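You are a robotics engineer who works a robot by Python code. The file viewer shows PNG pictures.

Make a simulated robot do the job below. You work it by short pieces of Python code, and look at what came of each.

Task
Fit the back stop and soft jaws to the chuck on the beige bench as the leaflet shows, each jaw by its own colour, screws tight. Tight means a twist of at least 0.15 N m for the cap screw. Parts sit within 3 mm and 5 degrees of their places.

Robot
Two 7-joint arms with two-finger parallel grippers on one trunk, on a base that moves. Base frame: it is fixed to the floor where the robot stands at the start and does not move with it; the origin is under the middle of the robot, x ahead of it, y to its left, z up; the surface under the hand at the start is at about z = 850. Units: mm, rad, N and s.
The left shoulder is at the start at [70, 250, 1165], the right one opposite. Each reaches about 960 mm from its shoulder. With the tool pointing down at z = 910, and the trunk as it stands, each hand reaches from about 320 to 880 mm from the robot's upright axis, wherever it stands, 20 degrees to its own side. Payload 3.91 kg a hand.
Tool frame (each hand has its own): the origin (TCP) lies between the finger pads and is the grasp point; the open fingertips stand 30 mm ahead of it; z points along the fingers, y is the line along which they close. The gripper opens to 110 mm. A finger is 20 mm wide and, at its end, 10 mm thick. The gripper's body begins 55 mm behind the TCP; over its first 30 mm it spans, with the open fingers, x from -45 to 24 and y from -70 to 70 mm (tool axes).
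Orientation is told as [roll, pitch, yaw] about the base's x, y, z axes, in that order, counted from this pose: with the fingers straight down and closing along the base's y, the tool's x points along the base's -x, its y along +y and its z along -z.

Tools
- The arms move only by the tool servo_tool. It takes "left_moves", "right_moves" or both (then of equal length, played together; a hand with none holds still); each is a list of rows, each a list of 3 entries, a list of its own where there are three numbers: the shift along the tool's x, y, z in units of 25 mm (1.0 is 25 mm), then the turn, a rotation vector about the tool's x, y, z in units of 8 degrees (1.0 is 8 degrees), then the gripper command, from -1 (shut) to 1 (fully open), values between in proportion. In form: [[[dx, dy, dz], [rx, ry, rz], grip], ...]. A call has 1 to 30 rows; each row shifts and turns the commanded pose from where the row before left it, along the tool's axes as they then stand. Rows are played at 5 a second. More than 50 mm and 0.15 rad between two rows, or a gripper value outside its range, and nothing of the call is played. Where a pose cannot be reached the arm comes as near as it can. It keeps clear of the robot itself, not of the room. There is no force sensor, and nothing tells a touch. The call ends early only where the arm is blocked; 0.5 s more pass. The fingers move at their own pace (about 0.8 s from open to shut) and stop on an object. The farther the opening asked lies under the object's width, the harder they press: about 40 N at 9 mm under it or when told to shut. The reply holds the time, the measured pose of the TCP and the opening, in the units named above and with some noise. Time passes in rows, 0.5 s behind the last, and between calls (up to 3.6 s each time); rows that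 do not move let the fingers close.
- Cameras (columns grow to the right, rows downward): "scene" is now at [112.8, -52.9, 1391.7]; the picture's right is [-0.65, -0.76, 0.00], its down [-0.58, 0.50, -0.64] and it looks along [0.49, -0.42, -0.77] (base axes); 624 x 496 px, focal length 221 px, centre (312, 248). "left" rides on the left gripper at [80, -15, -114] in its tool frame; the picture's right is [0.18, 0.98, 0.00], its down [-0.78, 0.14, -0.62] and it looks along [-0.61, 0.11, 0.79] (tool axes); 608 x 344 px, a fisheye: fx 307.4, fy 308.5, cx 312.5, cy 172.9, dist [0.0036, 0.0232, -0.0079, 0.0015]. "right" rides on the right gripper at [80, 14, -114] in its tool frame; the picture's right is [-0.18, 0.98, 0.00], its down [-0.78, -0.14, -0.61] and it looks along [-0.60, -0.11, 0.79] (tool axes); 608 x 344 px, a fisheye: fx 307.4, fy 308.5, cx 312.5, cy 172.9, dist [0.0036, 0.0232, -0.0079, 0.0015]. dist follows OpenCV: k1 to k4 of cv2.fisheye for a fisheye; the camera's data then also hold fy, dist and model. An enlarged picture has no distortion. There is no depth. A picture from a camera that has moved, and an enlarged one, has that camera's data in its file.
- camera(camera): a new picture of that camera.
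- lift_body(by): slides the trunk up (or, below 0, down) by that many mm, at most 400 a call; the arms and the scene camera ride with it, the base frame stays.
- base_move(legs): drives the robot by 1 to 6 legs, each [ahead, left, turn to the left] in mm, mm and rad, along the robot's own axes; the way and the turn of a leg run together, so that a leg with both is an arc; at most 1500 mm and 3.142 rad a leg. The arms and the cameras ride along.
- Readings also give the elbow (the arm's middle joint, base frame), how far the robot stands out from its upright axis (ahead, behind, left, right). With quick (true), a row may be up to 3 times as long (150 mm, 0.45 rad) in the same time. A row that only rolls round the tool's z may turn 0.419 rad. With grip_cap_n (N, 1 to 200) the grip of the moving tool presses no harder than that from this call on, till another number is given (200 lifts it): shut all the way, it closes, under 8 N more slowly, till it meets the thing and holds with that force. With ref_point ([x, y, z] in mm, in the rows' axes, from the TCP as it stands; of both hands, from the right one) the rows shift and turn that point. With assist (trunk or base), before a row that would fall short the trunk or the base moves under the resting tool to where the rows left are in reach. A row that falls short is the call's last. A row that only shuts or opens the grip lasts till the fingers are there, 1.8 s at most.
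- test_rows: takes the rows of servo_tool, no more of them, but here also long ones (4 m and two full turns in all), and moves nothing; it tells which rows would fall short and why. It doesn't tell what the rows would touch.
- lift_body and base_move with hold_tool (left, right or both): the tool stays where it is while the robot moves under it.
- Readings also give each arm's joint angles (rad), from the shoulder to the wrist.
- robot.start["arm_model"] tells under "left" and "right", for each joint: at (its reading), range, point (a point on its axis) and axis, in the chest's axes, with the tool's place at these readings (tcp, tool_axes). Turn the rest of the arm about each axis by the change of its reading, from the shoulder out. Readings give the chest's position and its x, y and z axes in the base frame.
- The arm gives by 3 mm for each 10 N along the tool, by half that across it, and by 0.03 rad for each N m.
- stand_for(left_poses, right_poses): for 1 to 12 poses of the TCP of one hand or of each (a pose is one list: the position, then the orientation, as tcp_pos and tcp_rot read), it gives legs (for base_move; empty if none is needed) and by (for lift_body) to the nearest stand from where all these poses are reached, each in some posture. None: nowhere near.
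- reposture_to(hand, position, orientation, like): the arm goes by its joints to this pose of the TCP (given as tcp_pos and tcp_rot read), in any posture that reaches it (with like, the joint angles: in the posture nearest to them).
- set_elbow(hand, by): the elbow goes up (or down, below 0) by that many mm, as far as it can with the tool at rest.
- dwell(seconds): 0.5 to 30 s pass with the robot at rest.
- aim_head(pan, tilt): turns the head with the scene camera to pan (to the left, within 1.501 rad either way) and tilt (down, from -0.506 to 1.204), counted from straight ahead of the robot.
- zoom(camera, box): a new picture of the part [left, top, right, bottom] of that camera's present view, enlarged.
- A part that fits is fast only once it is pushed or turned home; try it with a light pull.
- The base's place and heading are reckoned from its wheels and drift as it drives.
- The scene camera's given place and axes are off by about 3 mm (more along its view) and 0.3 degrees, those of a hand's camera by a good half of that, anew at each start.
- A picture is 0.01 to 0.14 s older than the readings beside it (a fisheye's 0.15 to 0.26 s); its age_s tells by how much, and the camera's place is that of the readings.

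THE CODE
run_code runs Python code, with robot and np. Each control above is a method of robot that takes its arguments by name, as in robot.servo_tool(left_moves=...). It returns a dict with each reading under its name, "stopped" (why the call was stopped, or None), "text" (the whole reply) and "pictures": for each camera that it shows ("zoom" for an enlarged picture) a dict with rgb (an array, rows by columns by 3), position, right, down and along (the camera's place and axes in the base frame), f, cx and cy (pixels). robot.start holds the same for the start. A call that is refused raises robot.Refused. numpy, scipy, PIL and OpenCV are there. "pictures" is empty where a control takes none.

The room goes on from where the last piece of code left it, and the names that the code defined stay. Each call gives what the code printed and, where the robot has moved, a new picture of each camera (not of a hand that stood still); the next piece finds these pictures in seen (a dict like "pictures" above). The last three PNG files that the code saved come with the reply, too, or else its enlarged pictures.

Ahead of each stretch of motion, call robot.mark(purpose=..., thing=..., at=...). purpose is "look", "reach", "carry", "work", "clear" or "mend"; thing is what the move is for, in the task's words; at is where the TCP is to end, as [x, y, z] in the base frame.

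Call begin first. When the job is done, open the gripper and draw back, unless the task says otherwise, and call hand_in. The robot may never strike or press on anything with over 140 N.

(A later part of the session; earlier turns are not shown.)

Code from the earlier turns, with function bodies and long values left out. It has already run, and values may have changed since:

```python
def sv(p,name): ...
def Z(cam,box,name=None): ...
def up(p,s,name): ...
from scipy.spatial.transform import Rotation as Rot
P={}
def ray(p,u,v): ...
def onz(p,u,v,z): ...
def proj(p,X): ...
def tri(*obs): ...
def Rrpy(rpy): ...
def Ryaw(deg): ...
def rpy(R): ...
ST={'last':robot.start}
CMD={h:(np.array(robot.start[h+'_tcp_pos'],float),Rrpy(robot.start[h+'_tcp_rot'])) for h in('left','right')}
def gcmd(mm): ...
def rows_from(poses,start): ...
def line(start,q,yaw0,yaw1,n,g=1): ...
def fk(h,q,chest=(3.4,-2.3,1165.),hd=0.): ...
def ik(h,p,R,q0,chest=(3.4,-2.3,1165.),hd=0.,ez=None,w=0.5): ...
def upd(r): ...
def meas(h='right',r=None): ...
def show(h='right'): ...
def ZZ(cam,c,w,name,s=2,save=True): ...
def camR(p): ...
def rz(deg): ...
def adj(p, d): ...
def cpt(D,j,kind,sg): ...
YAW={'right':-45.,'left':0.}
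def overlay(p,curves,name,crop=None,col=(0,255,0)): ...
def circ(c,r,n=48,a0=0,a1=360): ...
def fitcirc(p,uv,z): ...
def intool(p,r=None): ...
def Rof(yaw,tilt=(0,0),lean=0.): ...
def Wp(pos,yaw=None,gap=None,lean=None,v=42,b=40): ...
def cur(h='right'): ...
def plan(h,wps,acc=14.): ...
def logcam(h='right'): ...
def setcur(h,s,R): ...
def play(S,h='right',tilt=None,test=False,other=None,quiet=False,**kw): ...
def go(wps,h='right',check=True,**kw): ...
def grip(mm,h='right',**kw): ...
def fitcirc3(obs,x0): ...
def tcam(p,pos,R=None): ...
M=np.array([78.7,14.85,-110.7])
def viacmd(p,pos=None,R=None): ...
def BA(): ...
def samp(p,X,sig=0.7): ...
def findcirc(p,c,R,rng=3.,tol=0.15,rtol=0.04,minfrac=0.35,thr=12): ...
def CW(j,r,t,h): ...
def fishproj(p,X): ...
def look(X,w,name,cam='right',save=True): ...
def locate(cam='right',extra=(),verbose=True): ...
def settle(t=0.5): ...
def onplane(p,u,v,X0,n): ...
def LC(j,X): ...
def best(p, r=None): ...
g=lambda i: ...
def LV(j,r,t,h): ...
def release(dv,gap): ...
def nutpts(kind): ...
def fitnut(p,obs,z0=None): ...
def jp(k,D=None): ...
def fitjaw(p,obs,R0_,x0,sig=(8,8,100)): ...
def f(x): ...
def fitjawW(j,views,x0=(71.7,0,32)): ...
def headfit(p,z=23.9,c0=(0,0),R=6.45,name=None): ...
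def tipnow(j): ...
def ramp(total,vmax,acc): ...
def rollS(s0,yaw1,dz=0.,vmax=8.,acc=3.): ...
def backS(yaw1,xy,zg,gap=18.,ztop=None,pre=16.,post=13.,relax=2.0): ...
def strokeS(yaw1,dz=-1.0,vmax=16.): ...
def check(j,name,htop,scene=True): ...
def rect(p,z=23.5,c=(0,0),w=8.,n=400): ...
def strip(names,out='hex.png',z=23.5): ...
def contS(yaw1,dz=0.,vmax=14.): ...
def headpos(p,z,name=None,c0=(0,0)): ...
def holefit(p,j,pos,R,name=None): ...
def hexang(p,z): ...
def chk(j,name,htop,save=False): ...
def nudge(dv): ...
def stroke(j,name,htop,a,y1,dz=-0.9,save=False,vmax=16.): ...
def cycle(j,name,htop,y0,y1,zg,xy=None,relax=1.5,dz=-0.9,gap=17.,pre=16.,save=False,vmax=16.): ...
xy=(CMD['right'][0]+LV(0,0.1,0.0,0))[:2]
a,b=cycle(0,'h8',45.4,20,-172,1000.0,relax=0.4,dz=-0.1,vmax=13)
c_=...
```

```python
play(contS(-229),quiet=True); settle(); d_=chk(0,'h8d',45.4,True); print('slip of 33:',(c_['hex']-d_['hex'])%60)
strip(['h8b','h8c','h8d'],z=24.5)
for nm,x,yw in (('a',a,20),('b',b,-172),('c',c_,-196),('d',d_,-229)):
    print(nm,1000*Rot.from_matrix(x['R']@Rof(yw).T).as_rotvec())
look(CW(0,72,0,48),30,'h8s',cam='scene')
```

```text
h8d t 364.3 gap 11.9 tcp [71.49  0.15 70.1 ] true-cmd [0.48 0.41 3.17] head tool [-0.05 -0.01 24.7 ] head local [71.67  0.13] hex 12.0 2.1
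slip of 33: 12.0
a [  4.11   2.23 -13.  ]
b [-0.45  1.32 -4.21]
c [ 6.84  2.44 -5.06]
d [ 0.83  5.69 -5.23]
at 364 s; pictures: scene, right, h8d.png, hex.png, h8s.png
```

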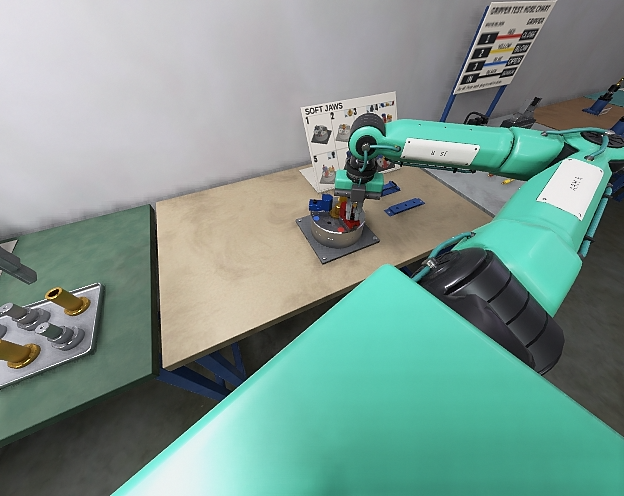

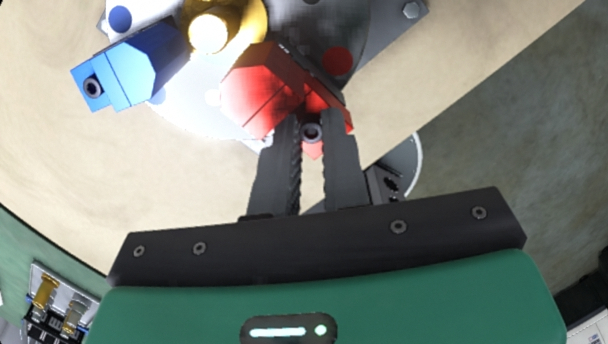

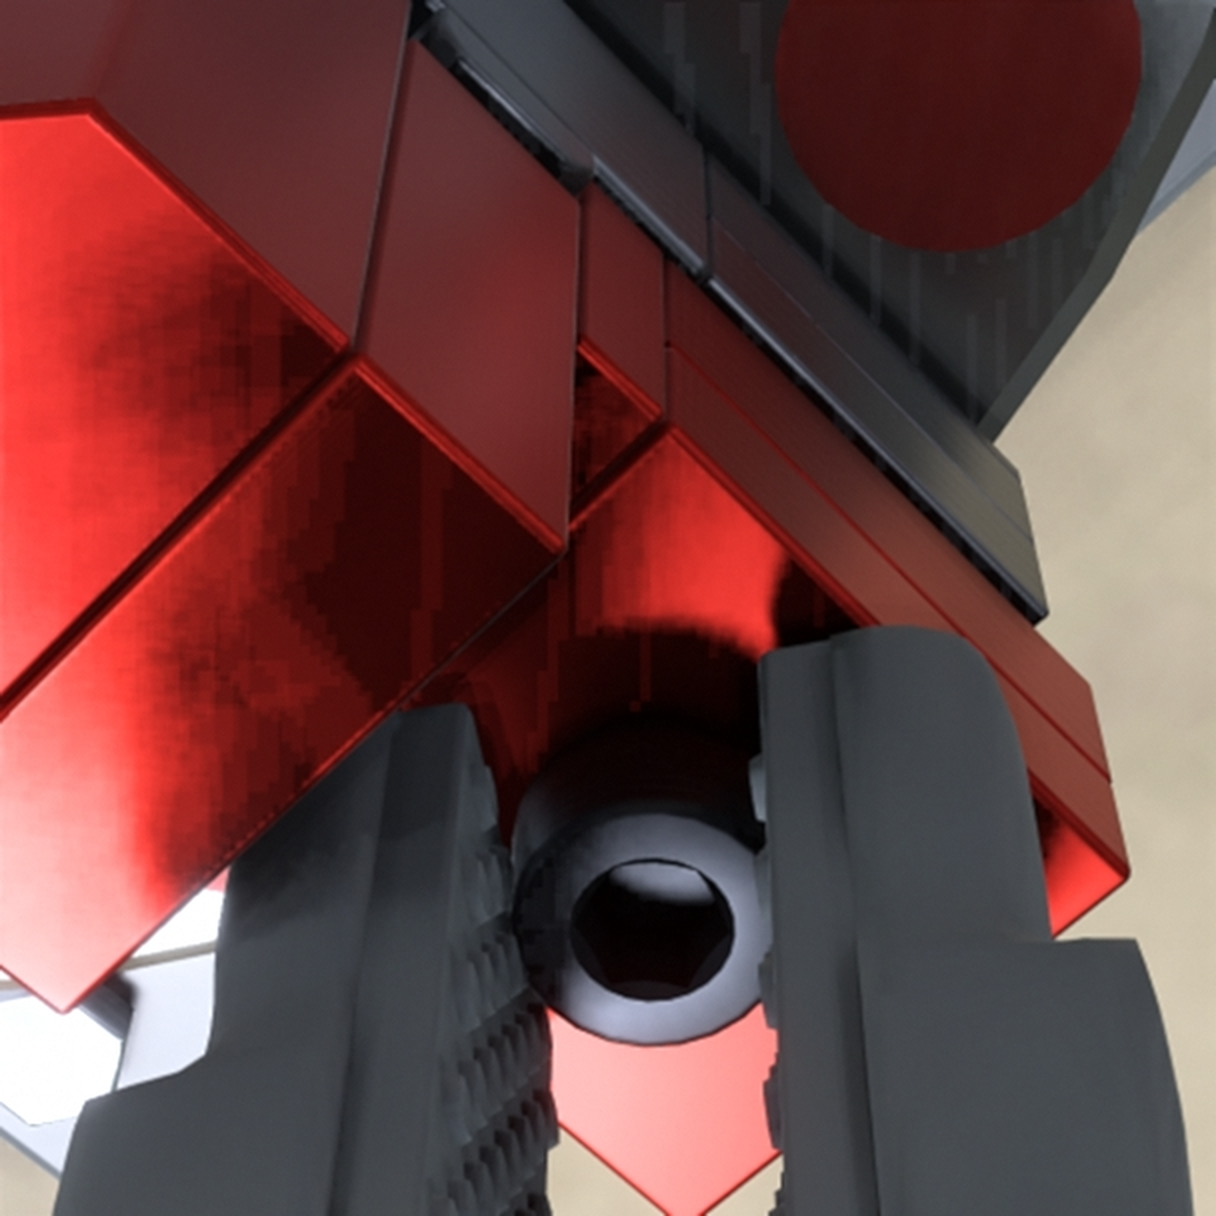

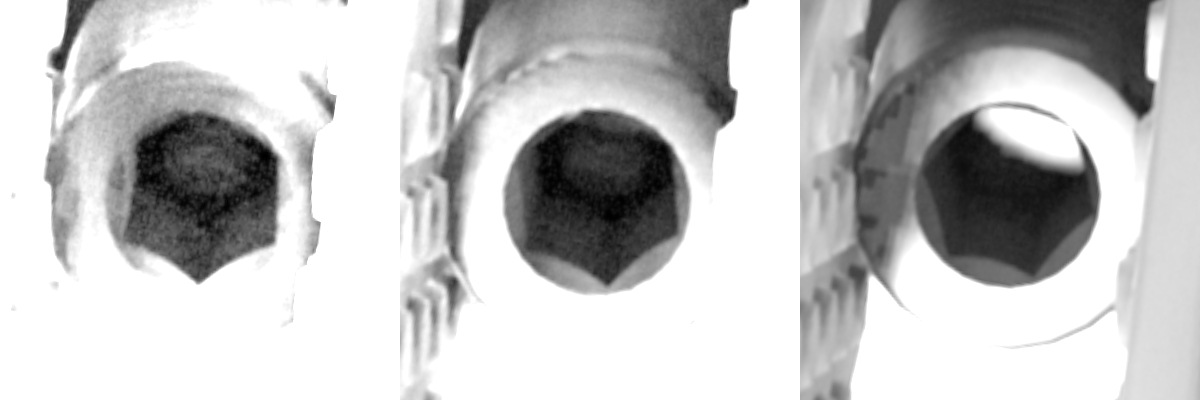

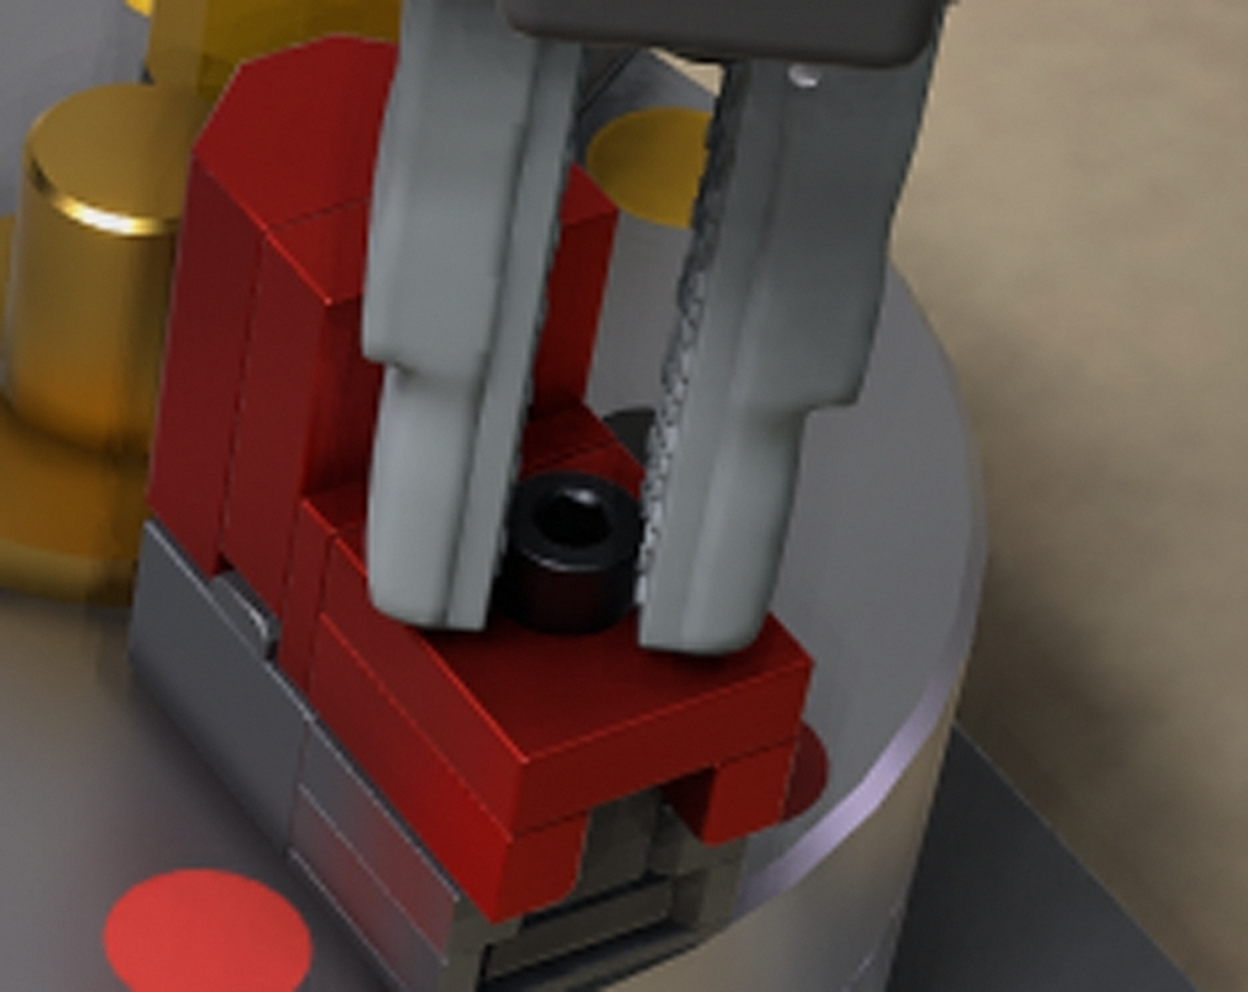

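```python
play(contS(-262),quiet=True); settle(); e_=chk(0,'h8e',45.2,True); print('slip of 33:',(d_['hex']-e_['hex'])%60)
play(contS(-286),quiet=True); settle(); f_h=chk(0,'h8f',45.2,True); print('slip of 24:',(e_['hex']-f_h['hex'])%60)
strip(['h8d','h8e','h8f'],z=24.8)
for nm,x,yw in (('e',e_,-262),('f',f_h,-286)):
    print(nm,1000*Rot.from_matrix(x['R']@Rof(yw).T).as_rotvec())
show()
```

```text
h8e t 366.7 gap 12.0 tcp [71.71  0.57 69.99] true-cmd [0.16 0.06 3.05] head tool [-0.59 -0.03 24.79] head local [71.92  0.09] hex 46.5 1.8
slip of 33: 25.5
h8f t 368.5 gap 11.4 tcp [71.91 -0.19 70.09] true-cmd [0.17 0.84 3.15] head tool [-0.05 -0.16 24.89] head local [71.87 -0.19] hex 25.5 2.1
slip of 24: 21.0
e [-2.71  1.2  -8.84]
f [-0.58  5.35 -6.9 ]
stopped None t 368.5 pos [386.5, -438.4, 1002.1] rot [ 0.06  0.06 73.63] gap 11.4 q [0.403, 1.635, -0.337, 2.258, -1.484, 1.587, 2.522] elbow [81.6, -652.2, 1187.4] cmd [ 385.32 -438.42  999.9 ] [ 0.  0. 74.]
at 369 s; pictures: scene, right, h8e.png, h8f.png, hex.png
```

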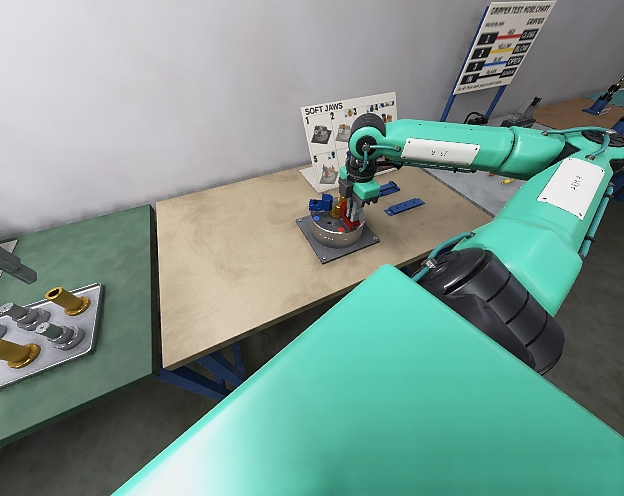

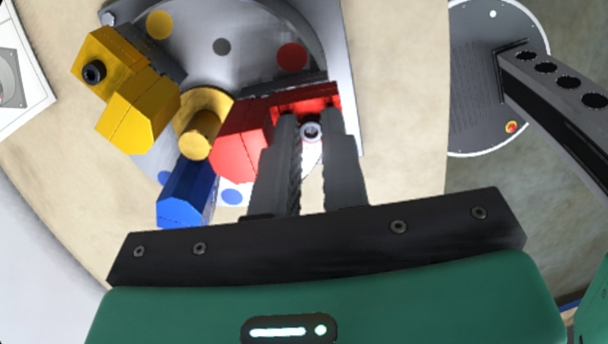

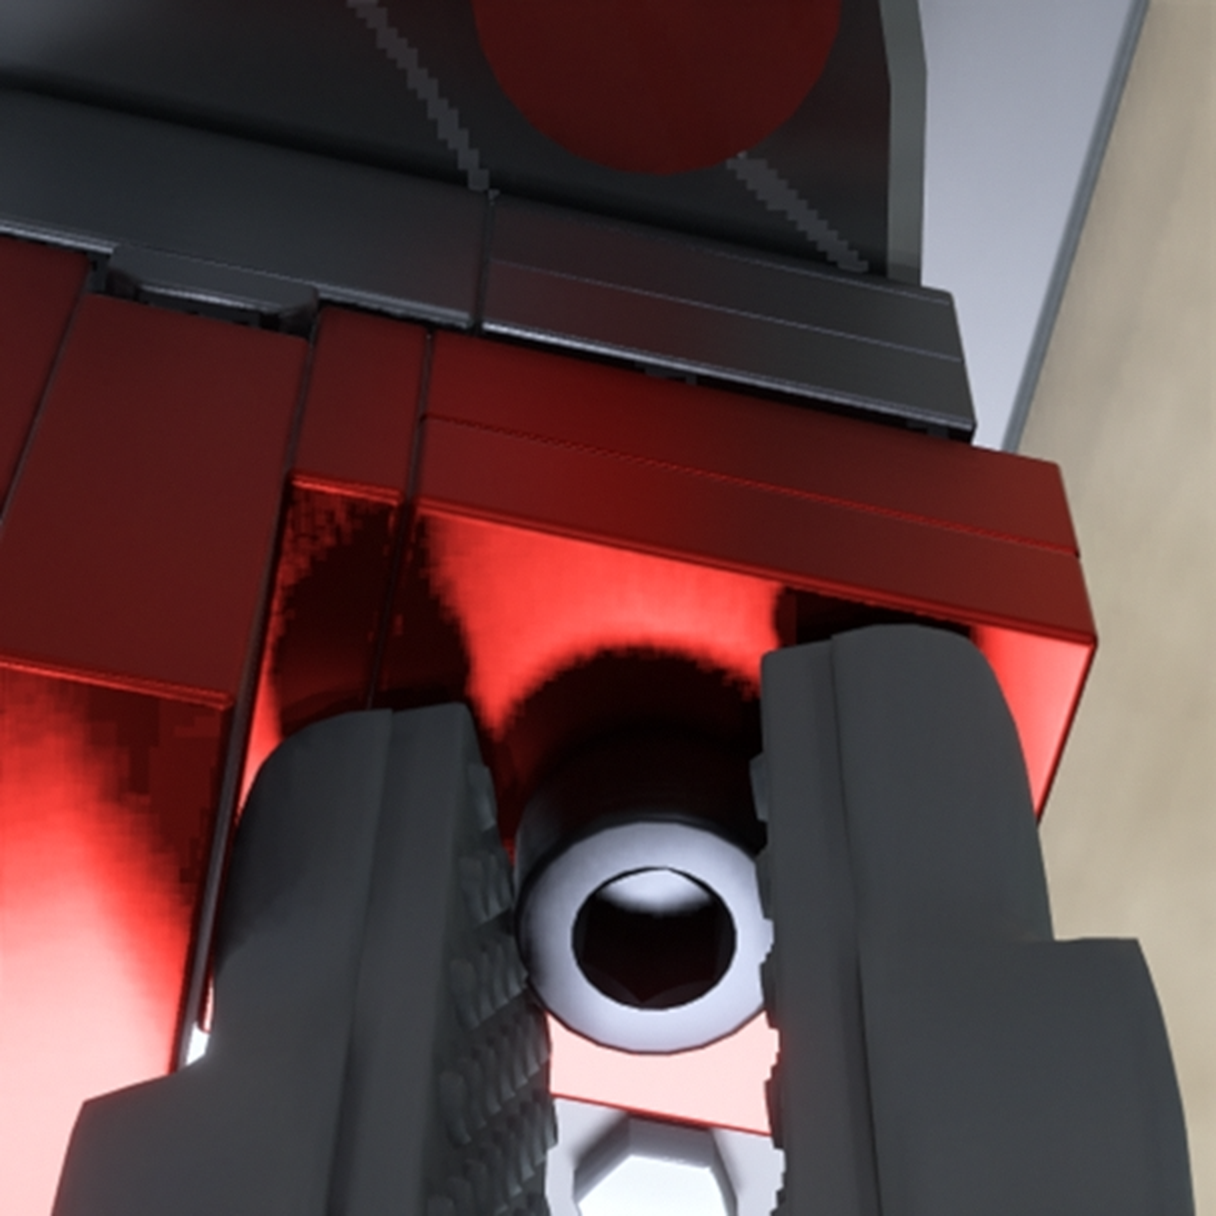

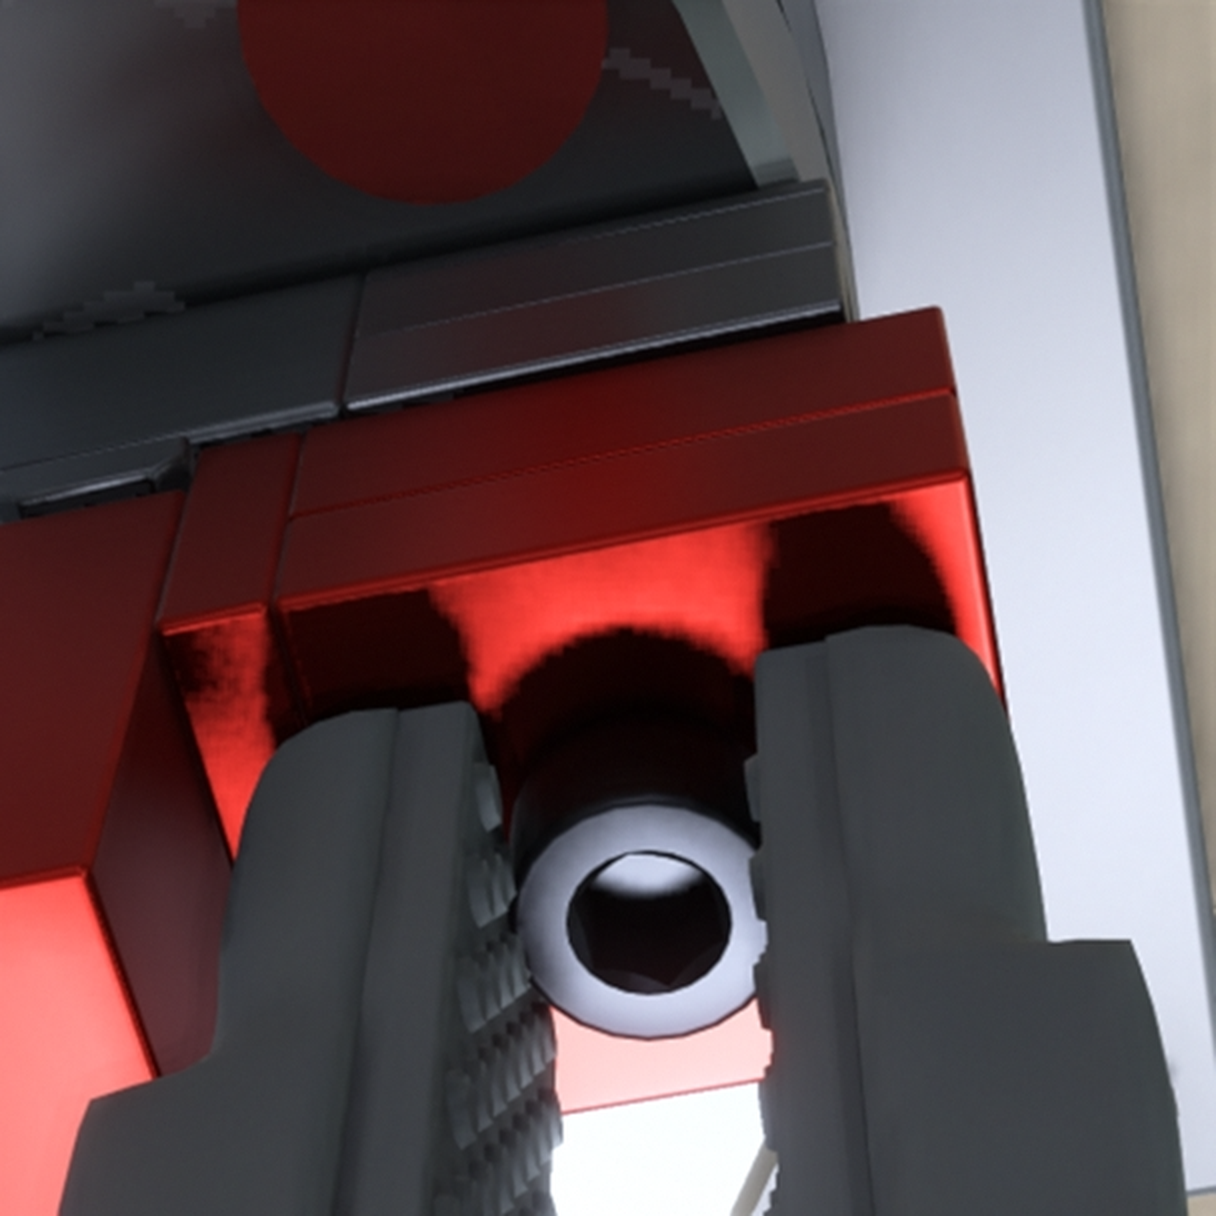

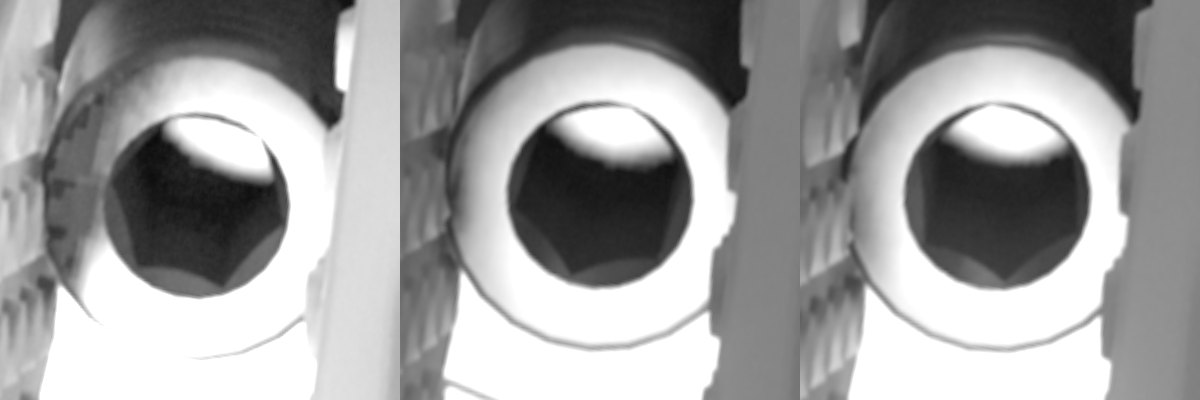

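```python
q=tcam(P['h8f'],M); z=70.09-59.3
A=onz(q,88,872,z); B=onz(q,150,1070,z); u=(B-A)/np.linalg.norm(B-A); print(A,B,'step dist',np.cross(A,u)[2])
s=cur(); S=[]
for dz in (3,8,12.5):
    t=s.copy(); t[2]+=dz; S.append(t)
play(S); settle()
g_=chk(0,'h8g',45.2,True)
```

```text
[ 14.46 -20.4   10.79] [  4.85 -20.49  10.79] step dist -20.52922992751594
stopped None t 369.6 pos [386.0, -438.0, 1005.5] rot [ 0.29  0.11 73.8 ] gap 10.6 q [0.41, 1.63, -0.325, 2.26, -1.475, 1.606, 2.525] elbow [80.6, -650.2, 1186.0] cmd [ 385.32 -438.42 1012.4 ] [ 0.  0. 74.]
cam in read [  79.81   14.62 -112.77] in cmd [  78.94   13.79 -106.1 ] rot [-482.13 -576.5  1681.1 ]
h8g t 370.1 gap 10.5 tcp [71.77 -0.2  73.64] true-cmd [ 0.3   0.82 -5.8 ] head tool [ 0.11 -0.09 28.44] head local [71.92 -0.04] hex 28.5 1.7
at 370 s; pictures: scene, right, h8g.png
```

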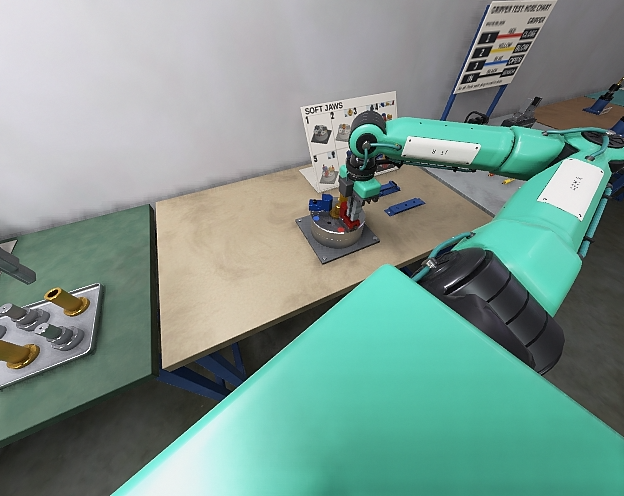

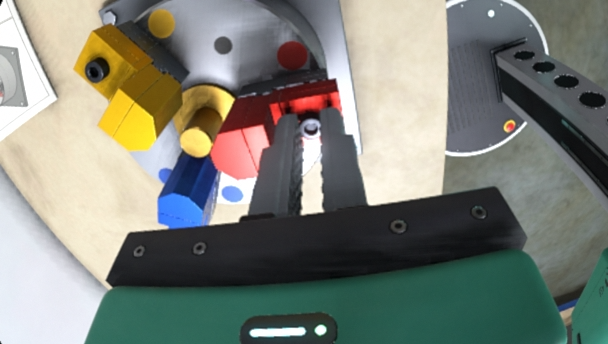

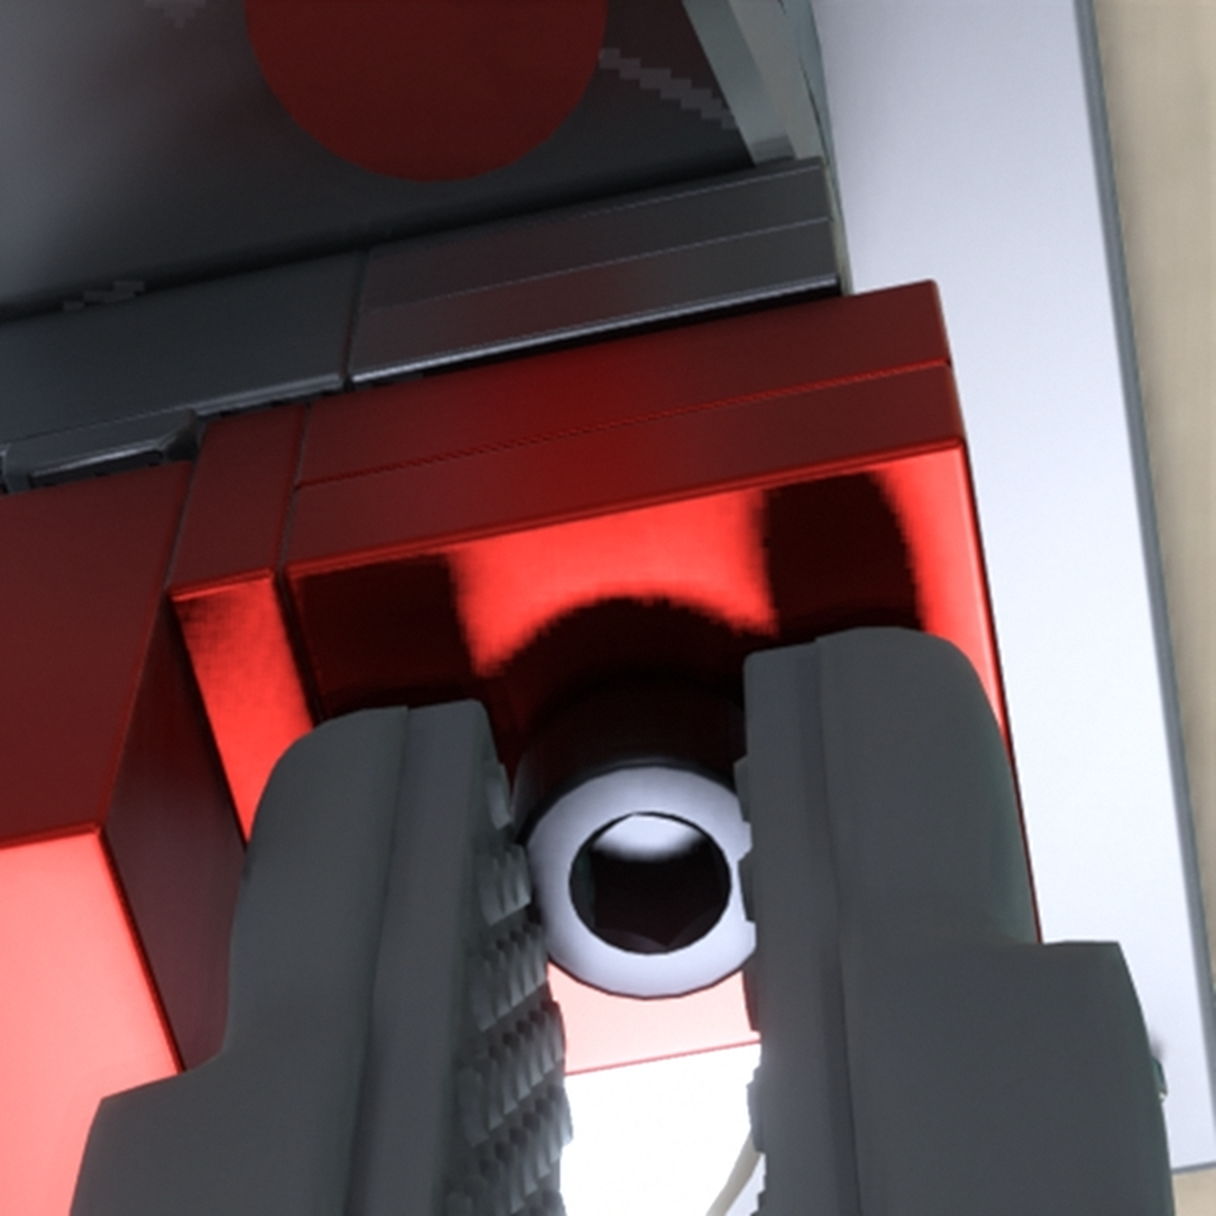

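```python
c=CMD['right'][0].copy()
robot.mark(purpose='clear',thing='cap screw',at=[float(c[0]),float(c[1]),1030.])
s=cur(); s[4]=15
play([s.copy(),s.copy()],quiet=True); settle()
h_=chk(0,'h8h',45.2)
KEY=np.array([485,-780,870.])
look(KEY,40,'k0',cam='scene')
look(KEY,90,'k1',cam='right',save=False)
f_=robot.camera(camera='right')['pictures']['right']; print(fishproj(f_,KEY))
print([k for k in P.keys()])
```

```text
h8h t 371.3 gap 14.5 tcp [71.34 -0.74 82.69] true-cmd [0.86 1.22 3.25] head tool [ 0.52  0.45 37.49] head local [71.86 -0.07] hex 28.5 1.7
[  43.64 -165.32]
['s_ch', 'r_ch', 's_p1', 's_p2', 's_p3', 'r_p3', 'r_p2', 'l_p1', 's_leaf2', 'r1_ch', 'r1_blue', 'r1_yel', 'r1_yj', 'r1_scr', 'r2_stop', 's_leaf3', 's2_stop', 'r2_ch', 's3_stop', 'r3_stop', 'r3_wall', 's3_leaf', 'r3_fing', 'r4_stop', 'r4_stop2', 'r5_stop', 'r6_ch', 'r6_stop', 's6', 'r6_red', 's6_red', 'r7_ch', 's7', 'tmp', 'r8_ch', 's8', 'r8_red', 'r8_blue', 'n1', 'n1_C', 'n1_red', 'n1_g', 'n1_a', 'n1_s', 'n1_b', 'n1_c', 'n2', 'n1_s2', 'n2_blue', 'n2_a', 'n2_s', 'n2_b', 'n2_c', 'n3', 'n3_yj', 'n3_g', 'n3_a', 'n3_w', 'n3_s', 'n3_b', 'n3_c', 'j1', 'nuts_s', 'j1_g', 'j1_a', 'j1_s', 'j1_rednut', 'j1_b', 'j2', 'j1_s2', 'j2_a', 'j2_s', 'j2_b', 'j3', 'j2_s2', 'j3_a', 'j3_s', 'j3_b', 'c1', 'jaws_s', 'c1_s', 'c1_pre', 'c1_a', 'c1_b', 'a1', 'a2', 'b0', 's0', 'b1', 's1', 'c0', 'c0s', 'c1s', 'c2', 'c3', 'c3s', 'c4', 'c5', 'c5s', 'c6', 'c7', 'c7s', 'c8', 'c8s', 'c9', 'c9s', 'd0', 'd0s', 'd1', 'd2', 'e0', 'e1', 'e2', 'e3', 'f2a', 'f2b', 'f3a', 'f3b', 'f4a', 'f4b', 'f5a', 'f5b', 'f5c', 'f6a', 'f6b', 'f6c', 'f6d', 'f6e', 'g0', 'g0s', 'g1', 'g2', 'h0', 'h1', 'h2', 'h2s', 'h3', 'h3s', 'h4a', 'h4b', 'h5a', 'h5b', 'h5s', 'h6a', 'h6b', 'h6s', 'h7a', 'h7b', 'h7c', 'h7s', 'h8a', 'h8b', 'h8c', 'h8d', 'h8s', 'h8e', 'h8f', 'h8g',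 'h8h', 'k0', 'k1']
at 371 s; pictures: scene, right, k0.png
```

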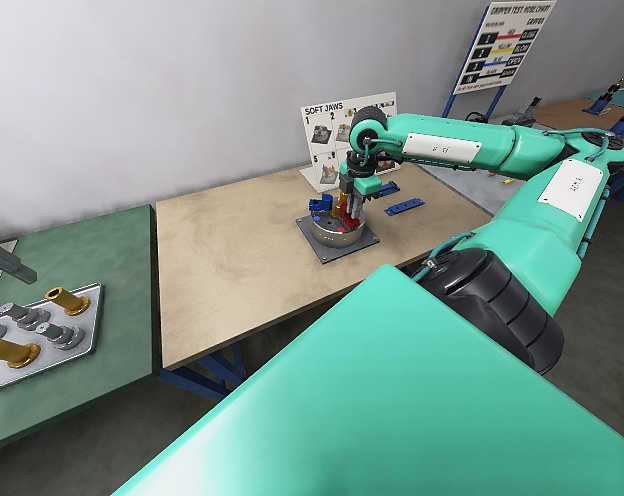

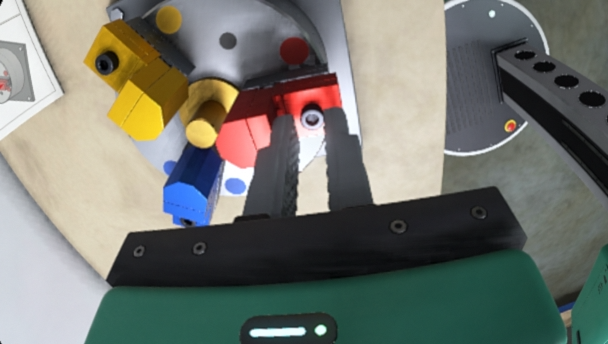

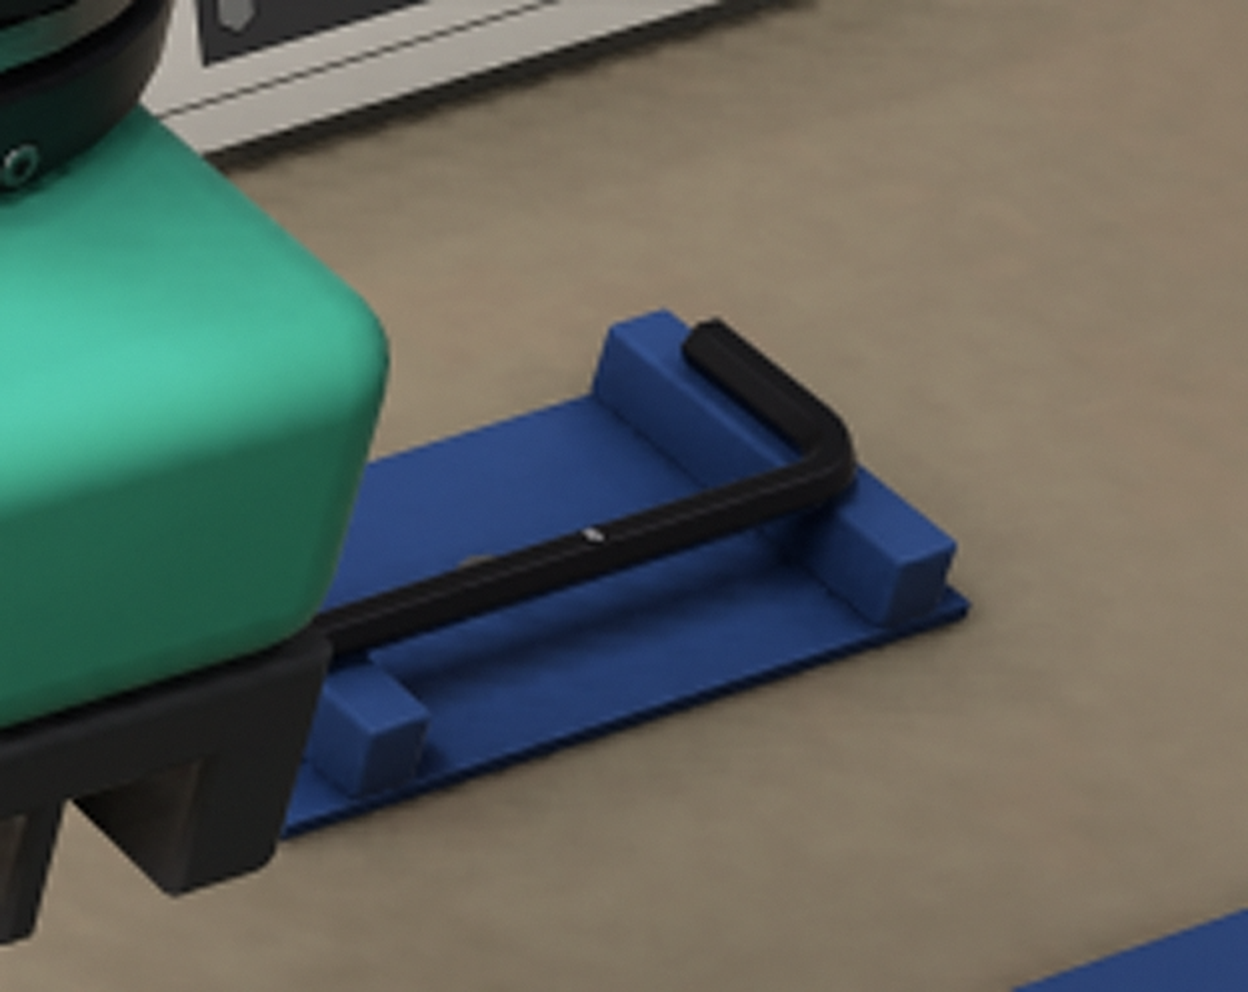

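```python
print(ST['last']['text'])
print(P['h8g']['read']['text'])
am=robot.start['arm_model']['right']; print(am)
print({k:v for k,v in robot.start.items() if k not in('pictures','arm_model','text')})
```

```text
time: 371.3
left_tcp_pos: [499.6, 202.5, 1148.8]
left_tcp_rot: [0.003, 0.0, 0.002]
left_finger_gap: 110.1
left_joint angles: [1.965, 0.822, -1.564, 1.955, -1.21, 1.74, -1.976]
left_elbow: [333.4, 530.6, 1274.8]
right_tcp_pos: [386.2, -438.2, 1014.0]
right_tcp_rot: [-0.001, 0.006, 1.284]
right_finger_gap: 14.5
right_joint angles: [0.421, 1.625, -0.309, 2.255, -1.466, 1.628, 2.524]
right_elbow: [80.4, -650.0, 1184.1]
trunk travel left (down, up): [-599.0, 341.0]
robot x, y, heading: [0.0, -1.4, -0.001]
stands out: [550.0, 290.0, 597.0, 726.0]
chest position: [3.7, -1.8, 1160.9]
chest axes: [[1.0, 0.0, -0.0028], [0.0, 1.0, 0.0008], [0.0028, -0.0008, 1.0]]
head pan, tilt: [-0.709, 0.869]
time: 370.1
left_tcp_pos: [499.4, 200.8, 1148.8]
left_tcp_rot: [0.003, 0.0, 0.002]
left_finger_gap: 110.1
left_joint angles: [1.967, 0.824, -1.564, 1.957, -1.208, 1.74, -1.976]
left_elbow: [334.5, 531.2, 1271.7]
right_tcp_pos: [386.1, -438.0, 1005.6]
right_tcp_rot: [0.005, 0.002, 1.288]
right_finger_gap: 10.5
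right_joint angles: [0.41, 1.63, -0.325, 2.26, -1.475, 1.606, 2.525]
right_elbow: [80.6, -650.2, 1186.0]
trunk travel left (down, up): [-599.0, 341.0]
robot x, y, heading: [0.0, -1.4, -0.001]
stands out: [551.0, 290.0, 596.0, 728.0]
chest position: [6.5, -1.8, 1161.0]
chest axes: [[1.0, 0.0, -0.0038], [0.0, 1.0, 0.0022], [0.0038, -0.0022, 1.0]]
head pan, tilt: [-0.709, 0.869]
{'at': [0.65886, 1.7928, -0.12846, 2.0272, -1.14965, 1.95861, -2.69008], 'range': [[-1.15192, 2.96706], [-0.40143, 2.56563], [-2.56563, 2.56563], [0.03491, 2.51327], [-2.86234, 2.86234], [-2.00713, 2.00713], [-3.00197, 3.00197]], 'point': [[66.5, -172.2, 0.9], [66.5, -247.8, 1.0], [50.3, -364.8, 22.1], [29.6, -638.3, 81.4], [133.1, -608.1, 134.2], [342.2, -506.1, 230.1], [342.4, -506.3, 175.2]], 'axis': [[0.0, -1.0, 0.0019], [-0.7889, -0.0012, -0.6145], [-0.1353, -0.9751, 0.1756], [-0.4934, 0.22, 0.8415], [0.8309, 0.4053, 0.3812], [-0.4365, 0.8997, -0.0053], [0.0053, -0.0033, -1.0]], 'slides': [False, False, False, False, False, False, False], 'tcp': [343.2, -506.7, 40.2], 'tool_axes': [[-1.0, -0.0002, -0.0053], [-0.0002, 1.0, -0.0033], [0.0053, -0.0033, -1.0]]}
{'stopped': None, 'time': 0.0, 'left_tcp_pos': [553.4, -51.6, 1147.5], 'left_tcp_rot': [0.001, -0.001, 0.002], 'left_finger_gap': 110.1, 'left_joint angles': [1.932, 0.187, -1.588, 1.499, -1.222, 1.642, -1.817], 'left_elbow': [442.1, 303.6, 1304.0], 'right_tcp_pos': [349.9, -510.4, 1201.0], 'right_tcp_rot': [0.001, 0.0, 0.001], 'right_finger_gap': 110.2, 'right_joint angles': [0.658, 1.792, -0.129, 2.028, -1.15, 1.958, -2.69], 'right_elbow': [32.8, -642.4, 1244.6], 'trunk travel left (down, up)': [-600.0, 340.0], 'robot x, y, heading': [0.0, -1.4, -0.001], 'stands out': [601.0, 290.0, 366.0, 721.0], 'chest position': [3.4, -2.3, 1165.0], 'chest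 axes': [[1.0, 0.0, -0.003], [0.0, 1.0, 0.0019], [0.003, -0.0019, 1.0]], 'head pan, tilt': [-0.709, 0.869]}
at 371 s; pictures: none, as the robot has not moved
```

```python
c=CMD['right'][0]+LV(0,0.55,0.35,0); c[2]=999.6
robot.mark(purpose='work',thing='cap screw',at=[float(x) for x in c])
s=cur(); S=[]
for u,w in ((.15,.7),(.45,1),(.78,1),(1,1)):
    t=s.copy(); t[:2]+=(c[:2]-s[:2])*w; t[2]+=(c[2]-s[2])*u; S.append(t)
play(S,quiet=True); settle()
a=chk(0,'m0',45.2,True)
print(1000*Rot.from_matrix(a['R']@CMD['right'][1].T).as_rotvec())
```

```text
m0 t 372.9 gap 14.5 tcp [71.53  0.09 70.03] true-cmd [1.08 0.67 3.39] head tool [-0.2   0.31 24.83] head local [71.88  0.01] hex 28.5 2.0
[-4.53  3.08 -5.65]
at 373 s; pictures: scene, right, m0.png
```

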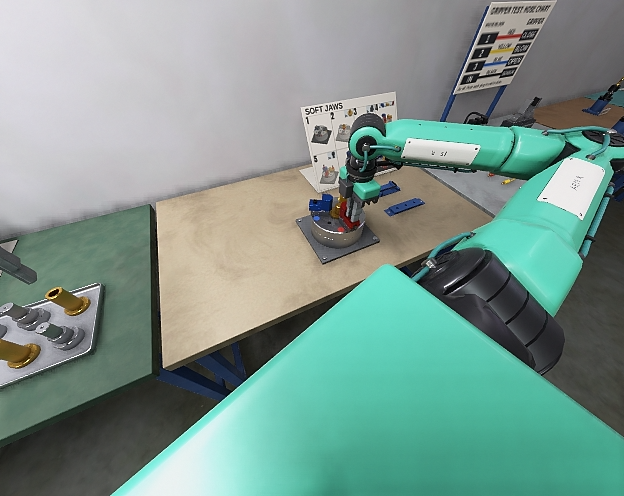

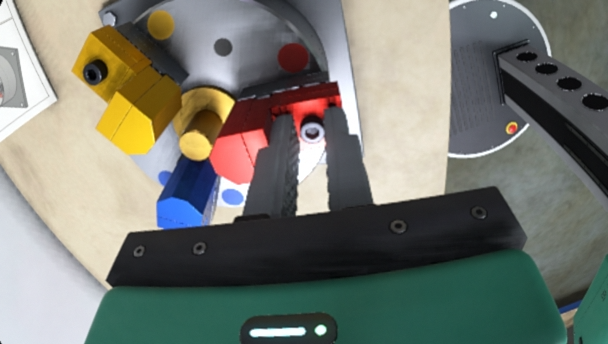

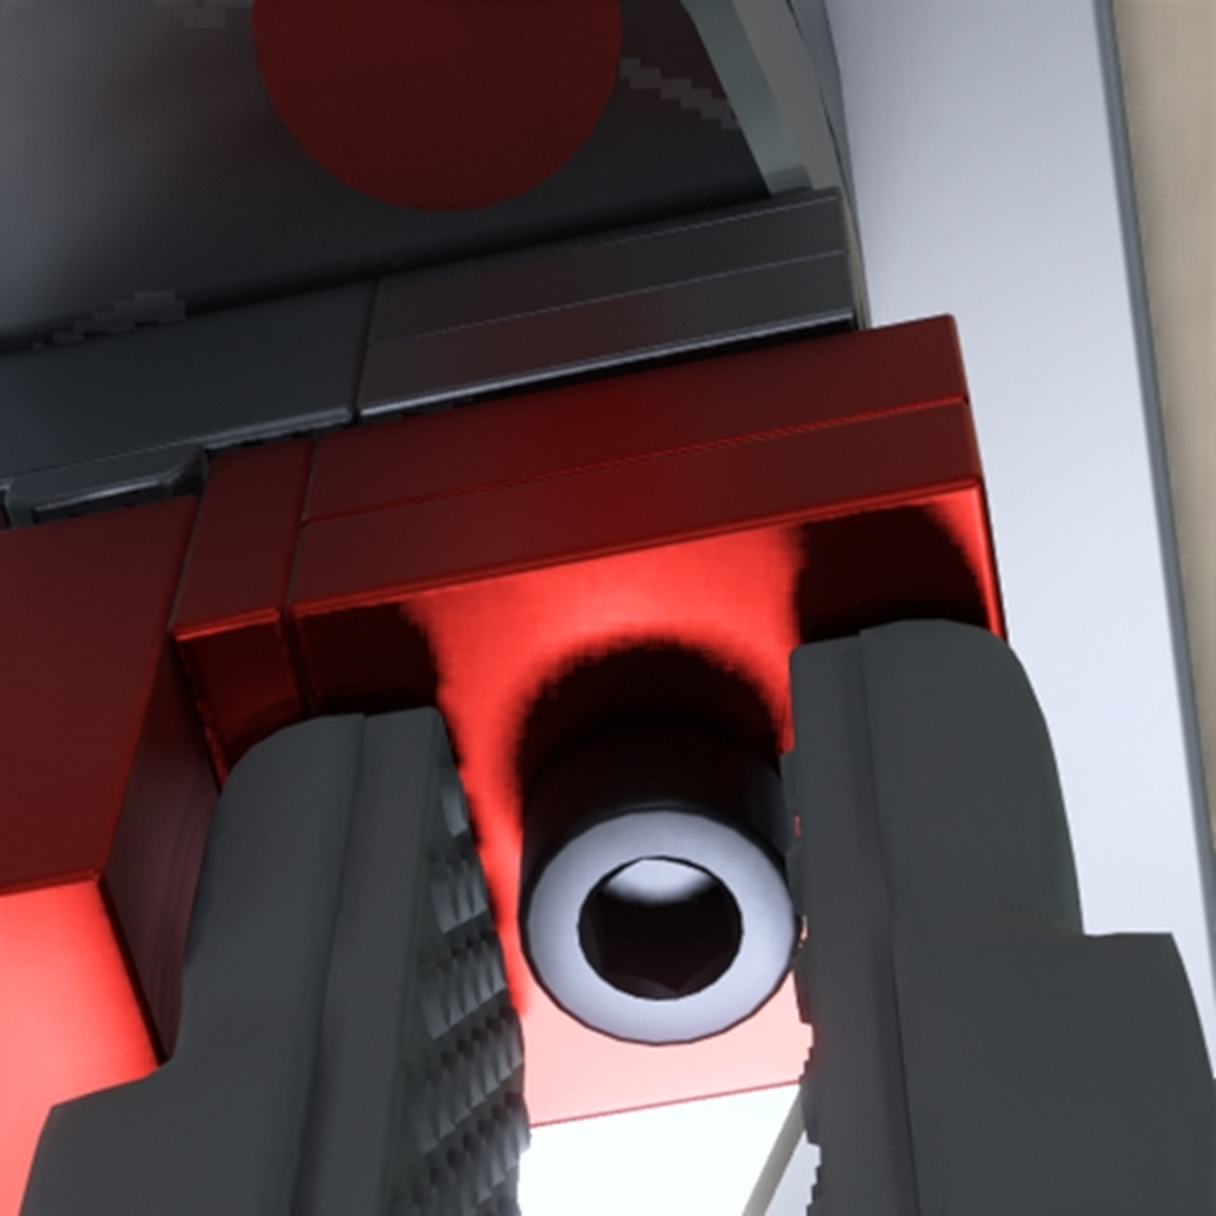

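```python
def yawerr(tag):
    v=[]
    for i in range(2):
        pos,R,d=locate(verbose=False); v.append(1000*Rot.from_matrix(R@CMD['right'][1].T).as_rotvec())
    r=ST['last']; print(tag,'t',r['time'],'rot err mrad',np.mean(v,0),'read yaw-cmd mrad',round(1000*((r['right_tcp_rot'][2]-np.radians(YAW['right'])+np.pi)%(2*np.pi)-np.pi),1),'q7',r['right_joint angles'][6],'gap',r['right_finger_gap'],'pos',LC(0,pos))
s=cur(); s[4]=0; S=[s.copy()]
for dv in (1.5,2,1.5,1,.6,.4,.3,.2,.15,.12,.1,.1,.1):
    s=s.copy(); s[3]-=dv; S.append(s)
play(S,quiet=True); yawerr('end')
settle(); yawerr('+0.5')
settle(); yawerr('+1.0')
b=chk(0,'m1',45.2,True)
```

```text
end t 376.1 rot err mrad [ 2.29  0.58 -2.3 ] read yaw-cmd mrad -4.7 q7 2.658 gap 11.4 pos [72.07  0.38 69.72]
+0.5 t 376.6 rot err mrad [ 2.2   0.68 -6.61] read yaw-cmd mrad -5.7 q7 2.66 gap 11.4 pos [72.06  0.42 69.62]
+1.0 t 377.1 rot err mrad [ 1.92  0.68 -8.13] read yaw-cmd mrad -5.7 q7 2.66 gap 11.4 pos [72.1   0.37 69.64]
m1 t 377.1 gap 11.4 tcp [72.1   0.37 69.65] true-cmd [0.46 0.55 3.01] head tool [-0.37 -0.12 24.45] head local [71.95 -0.02] hex 21.0 2.0
at 377 s; pictures: scene, right, m1.png
```

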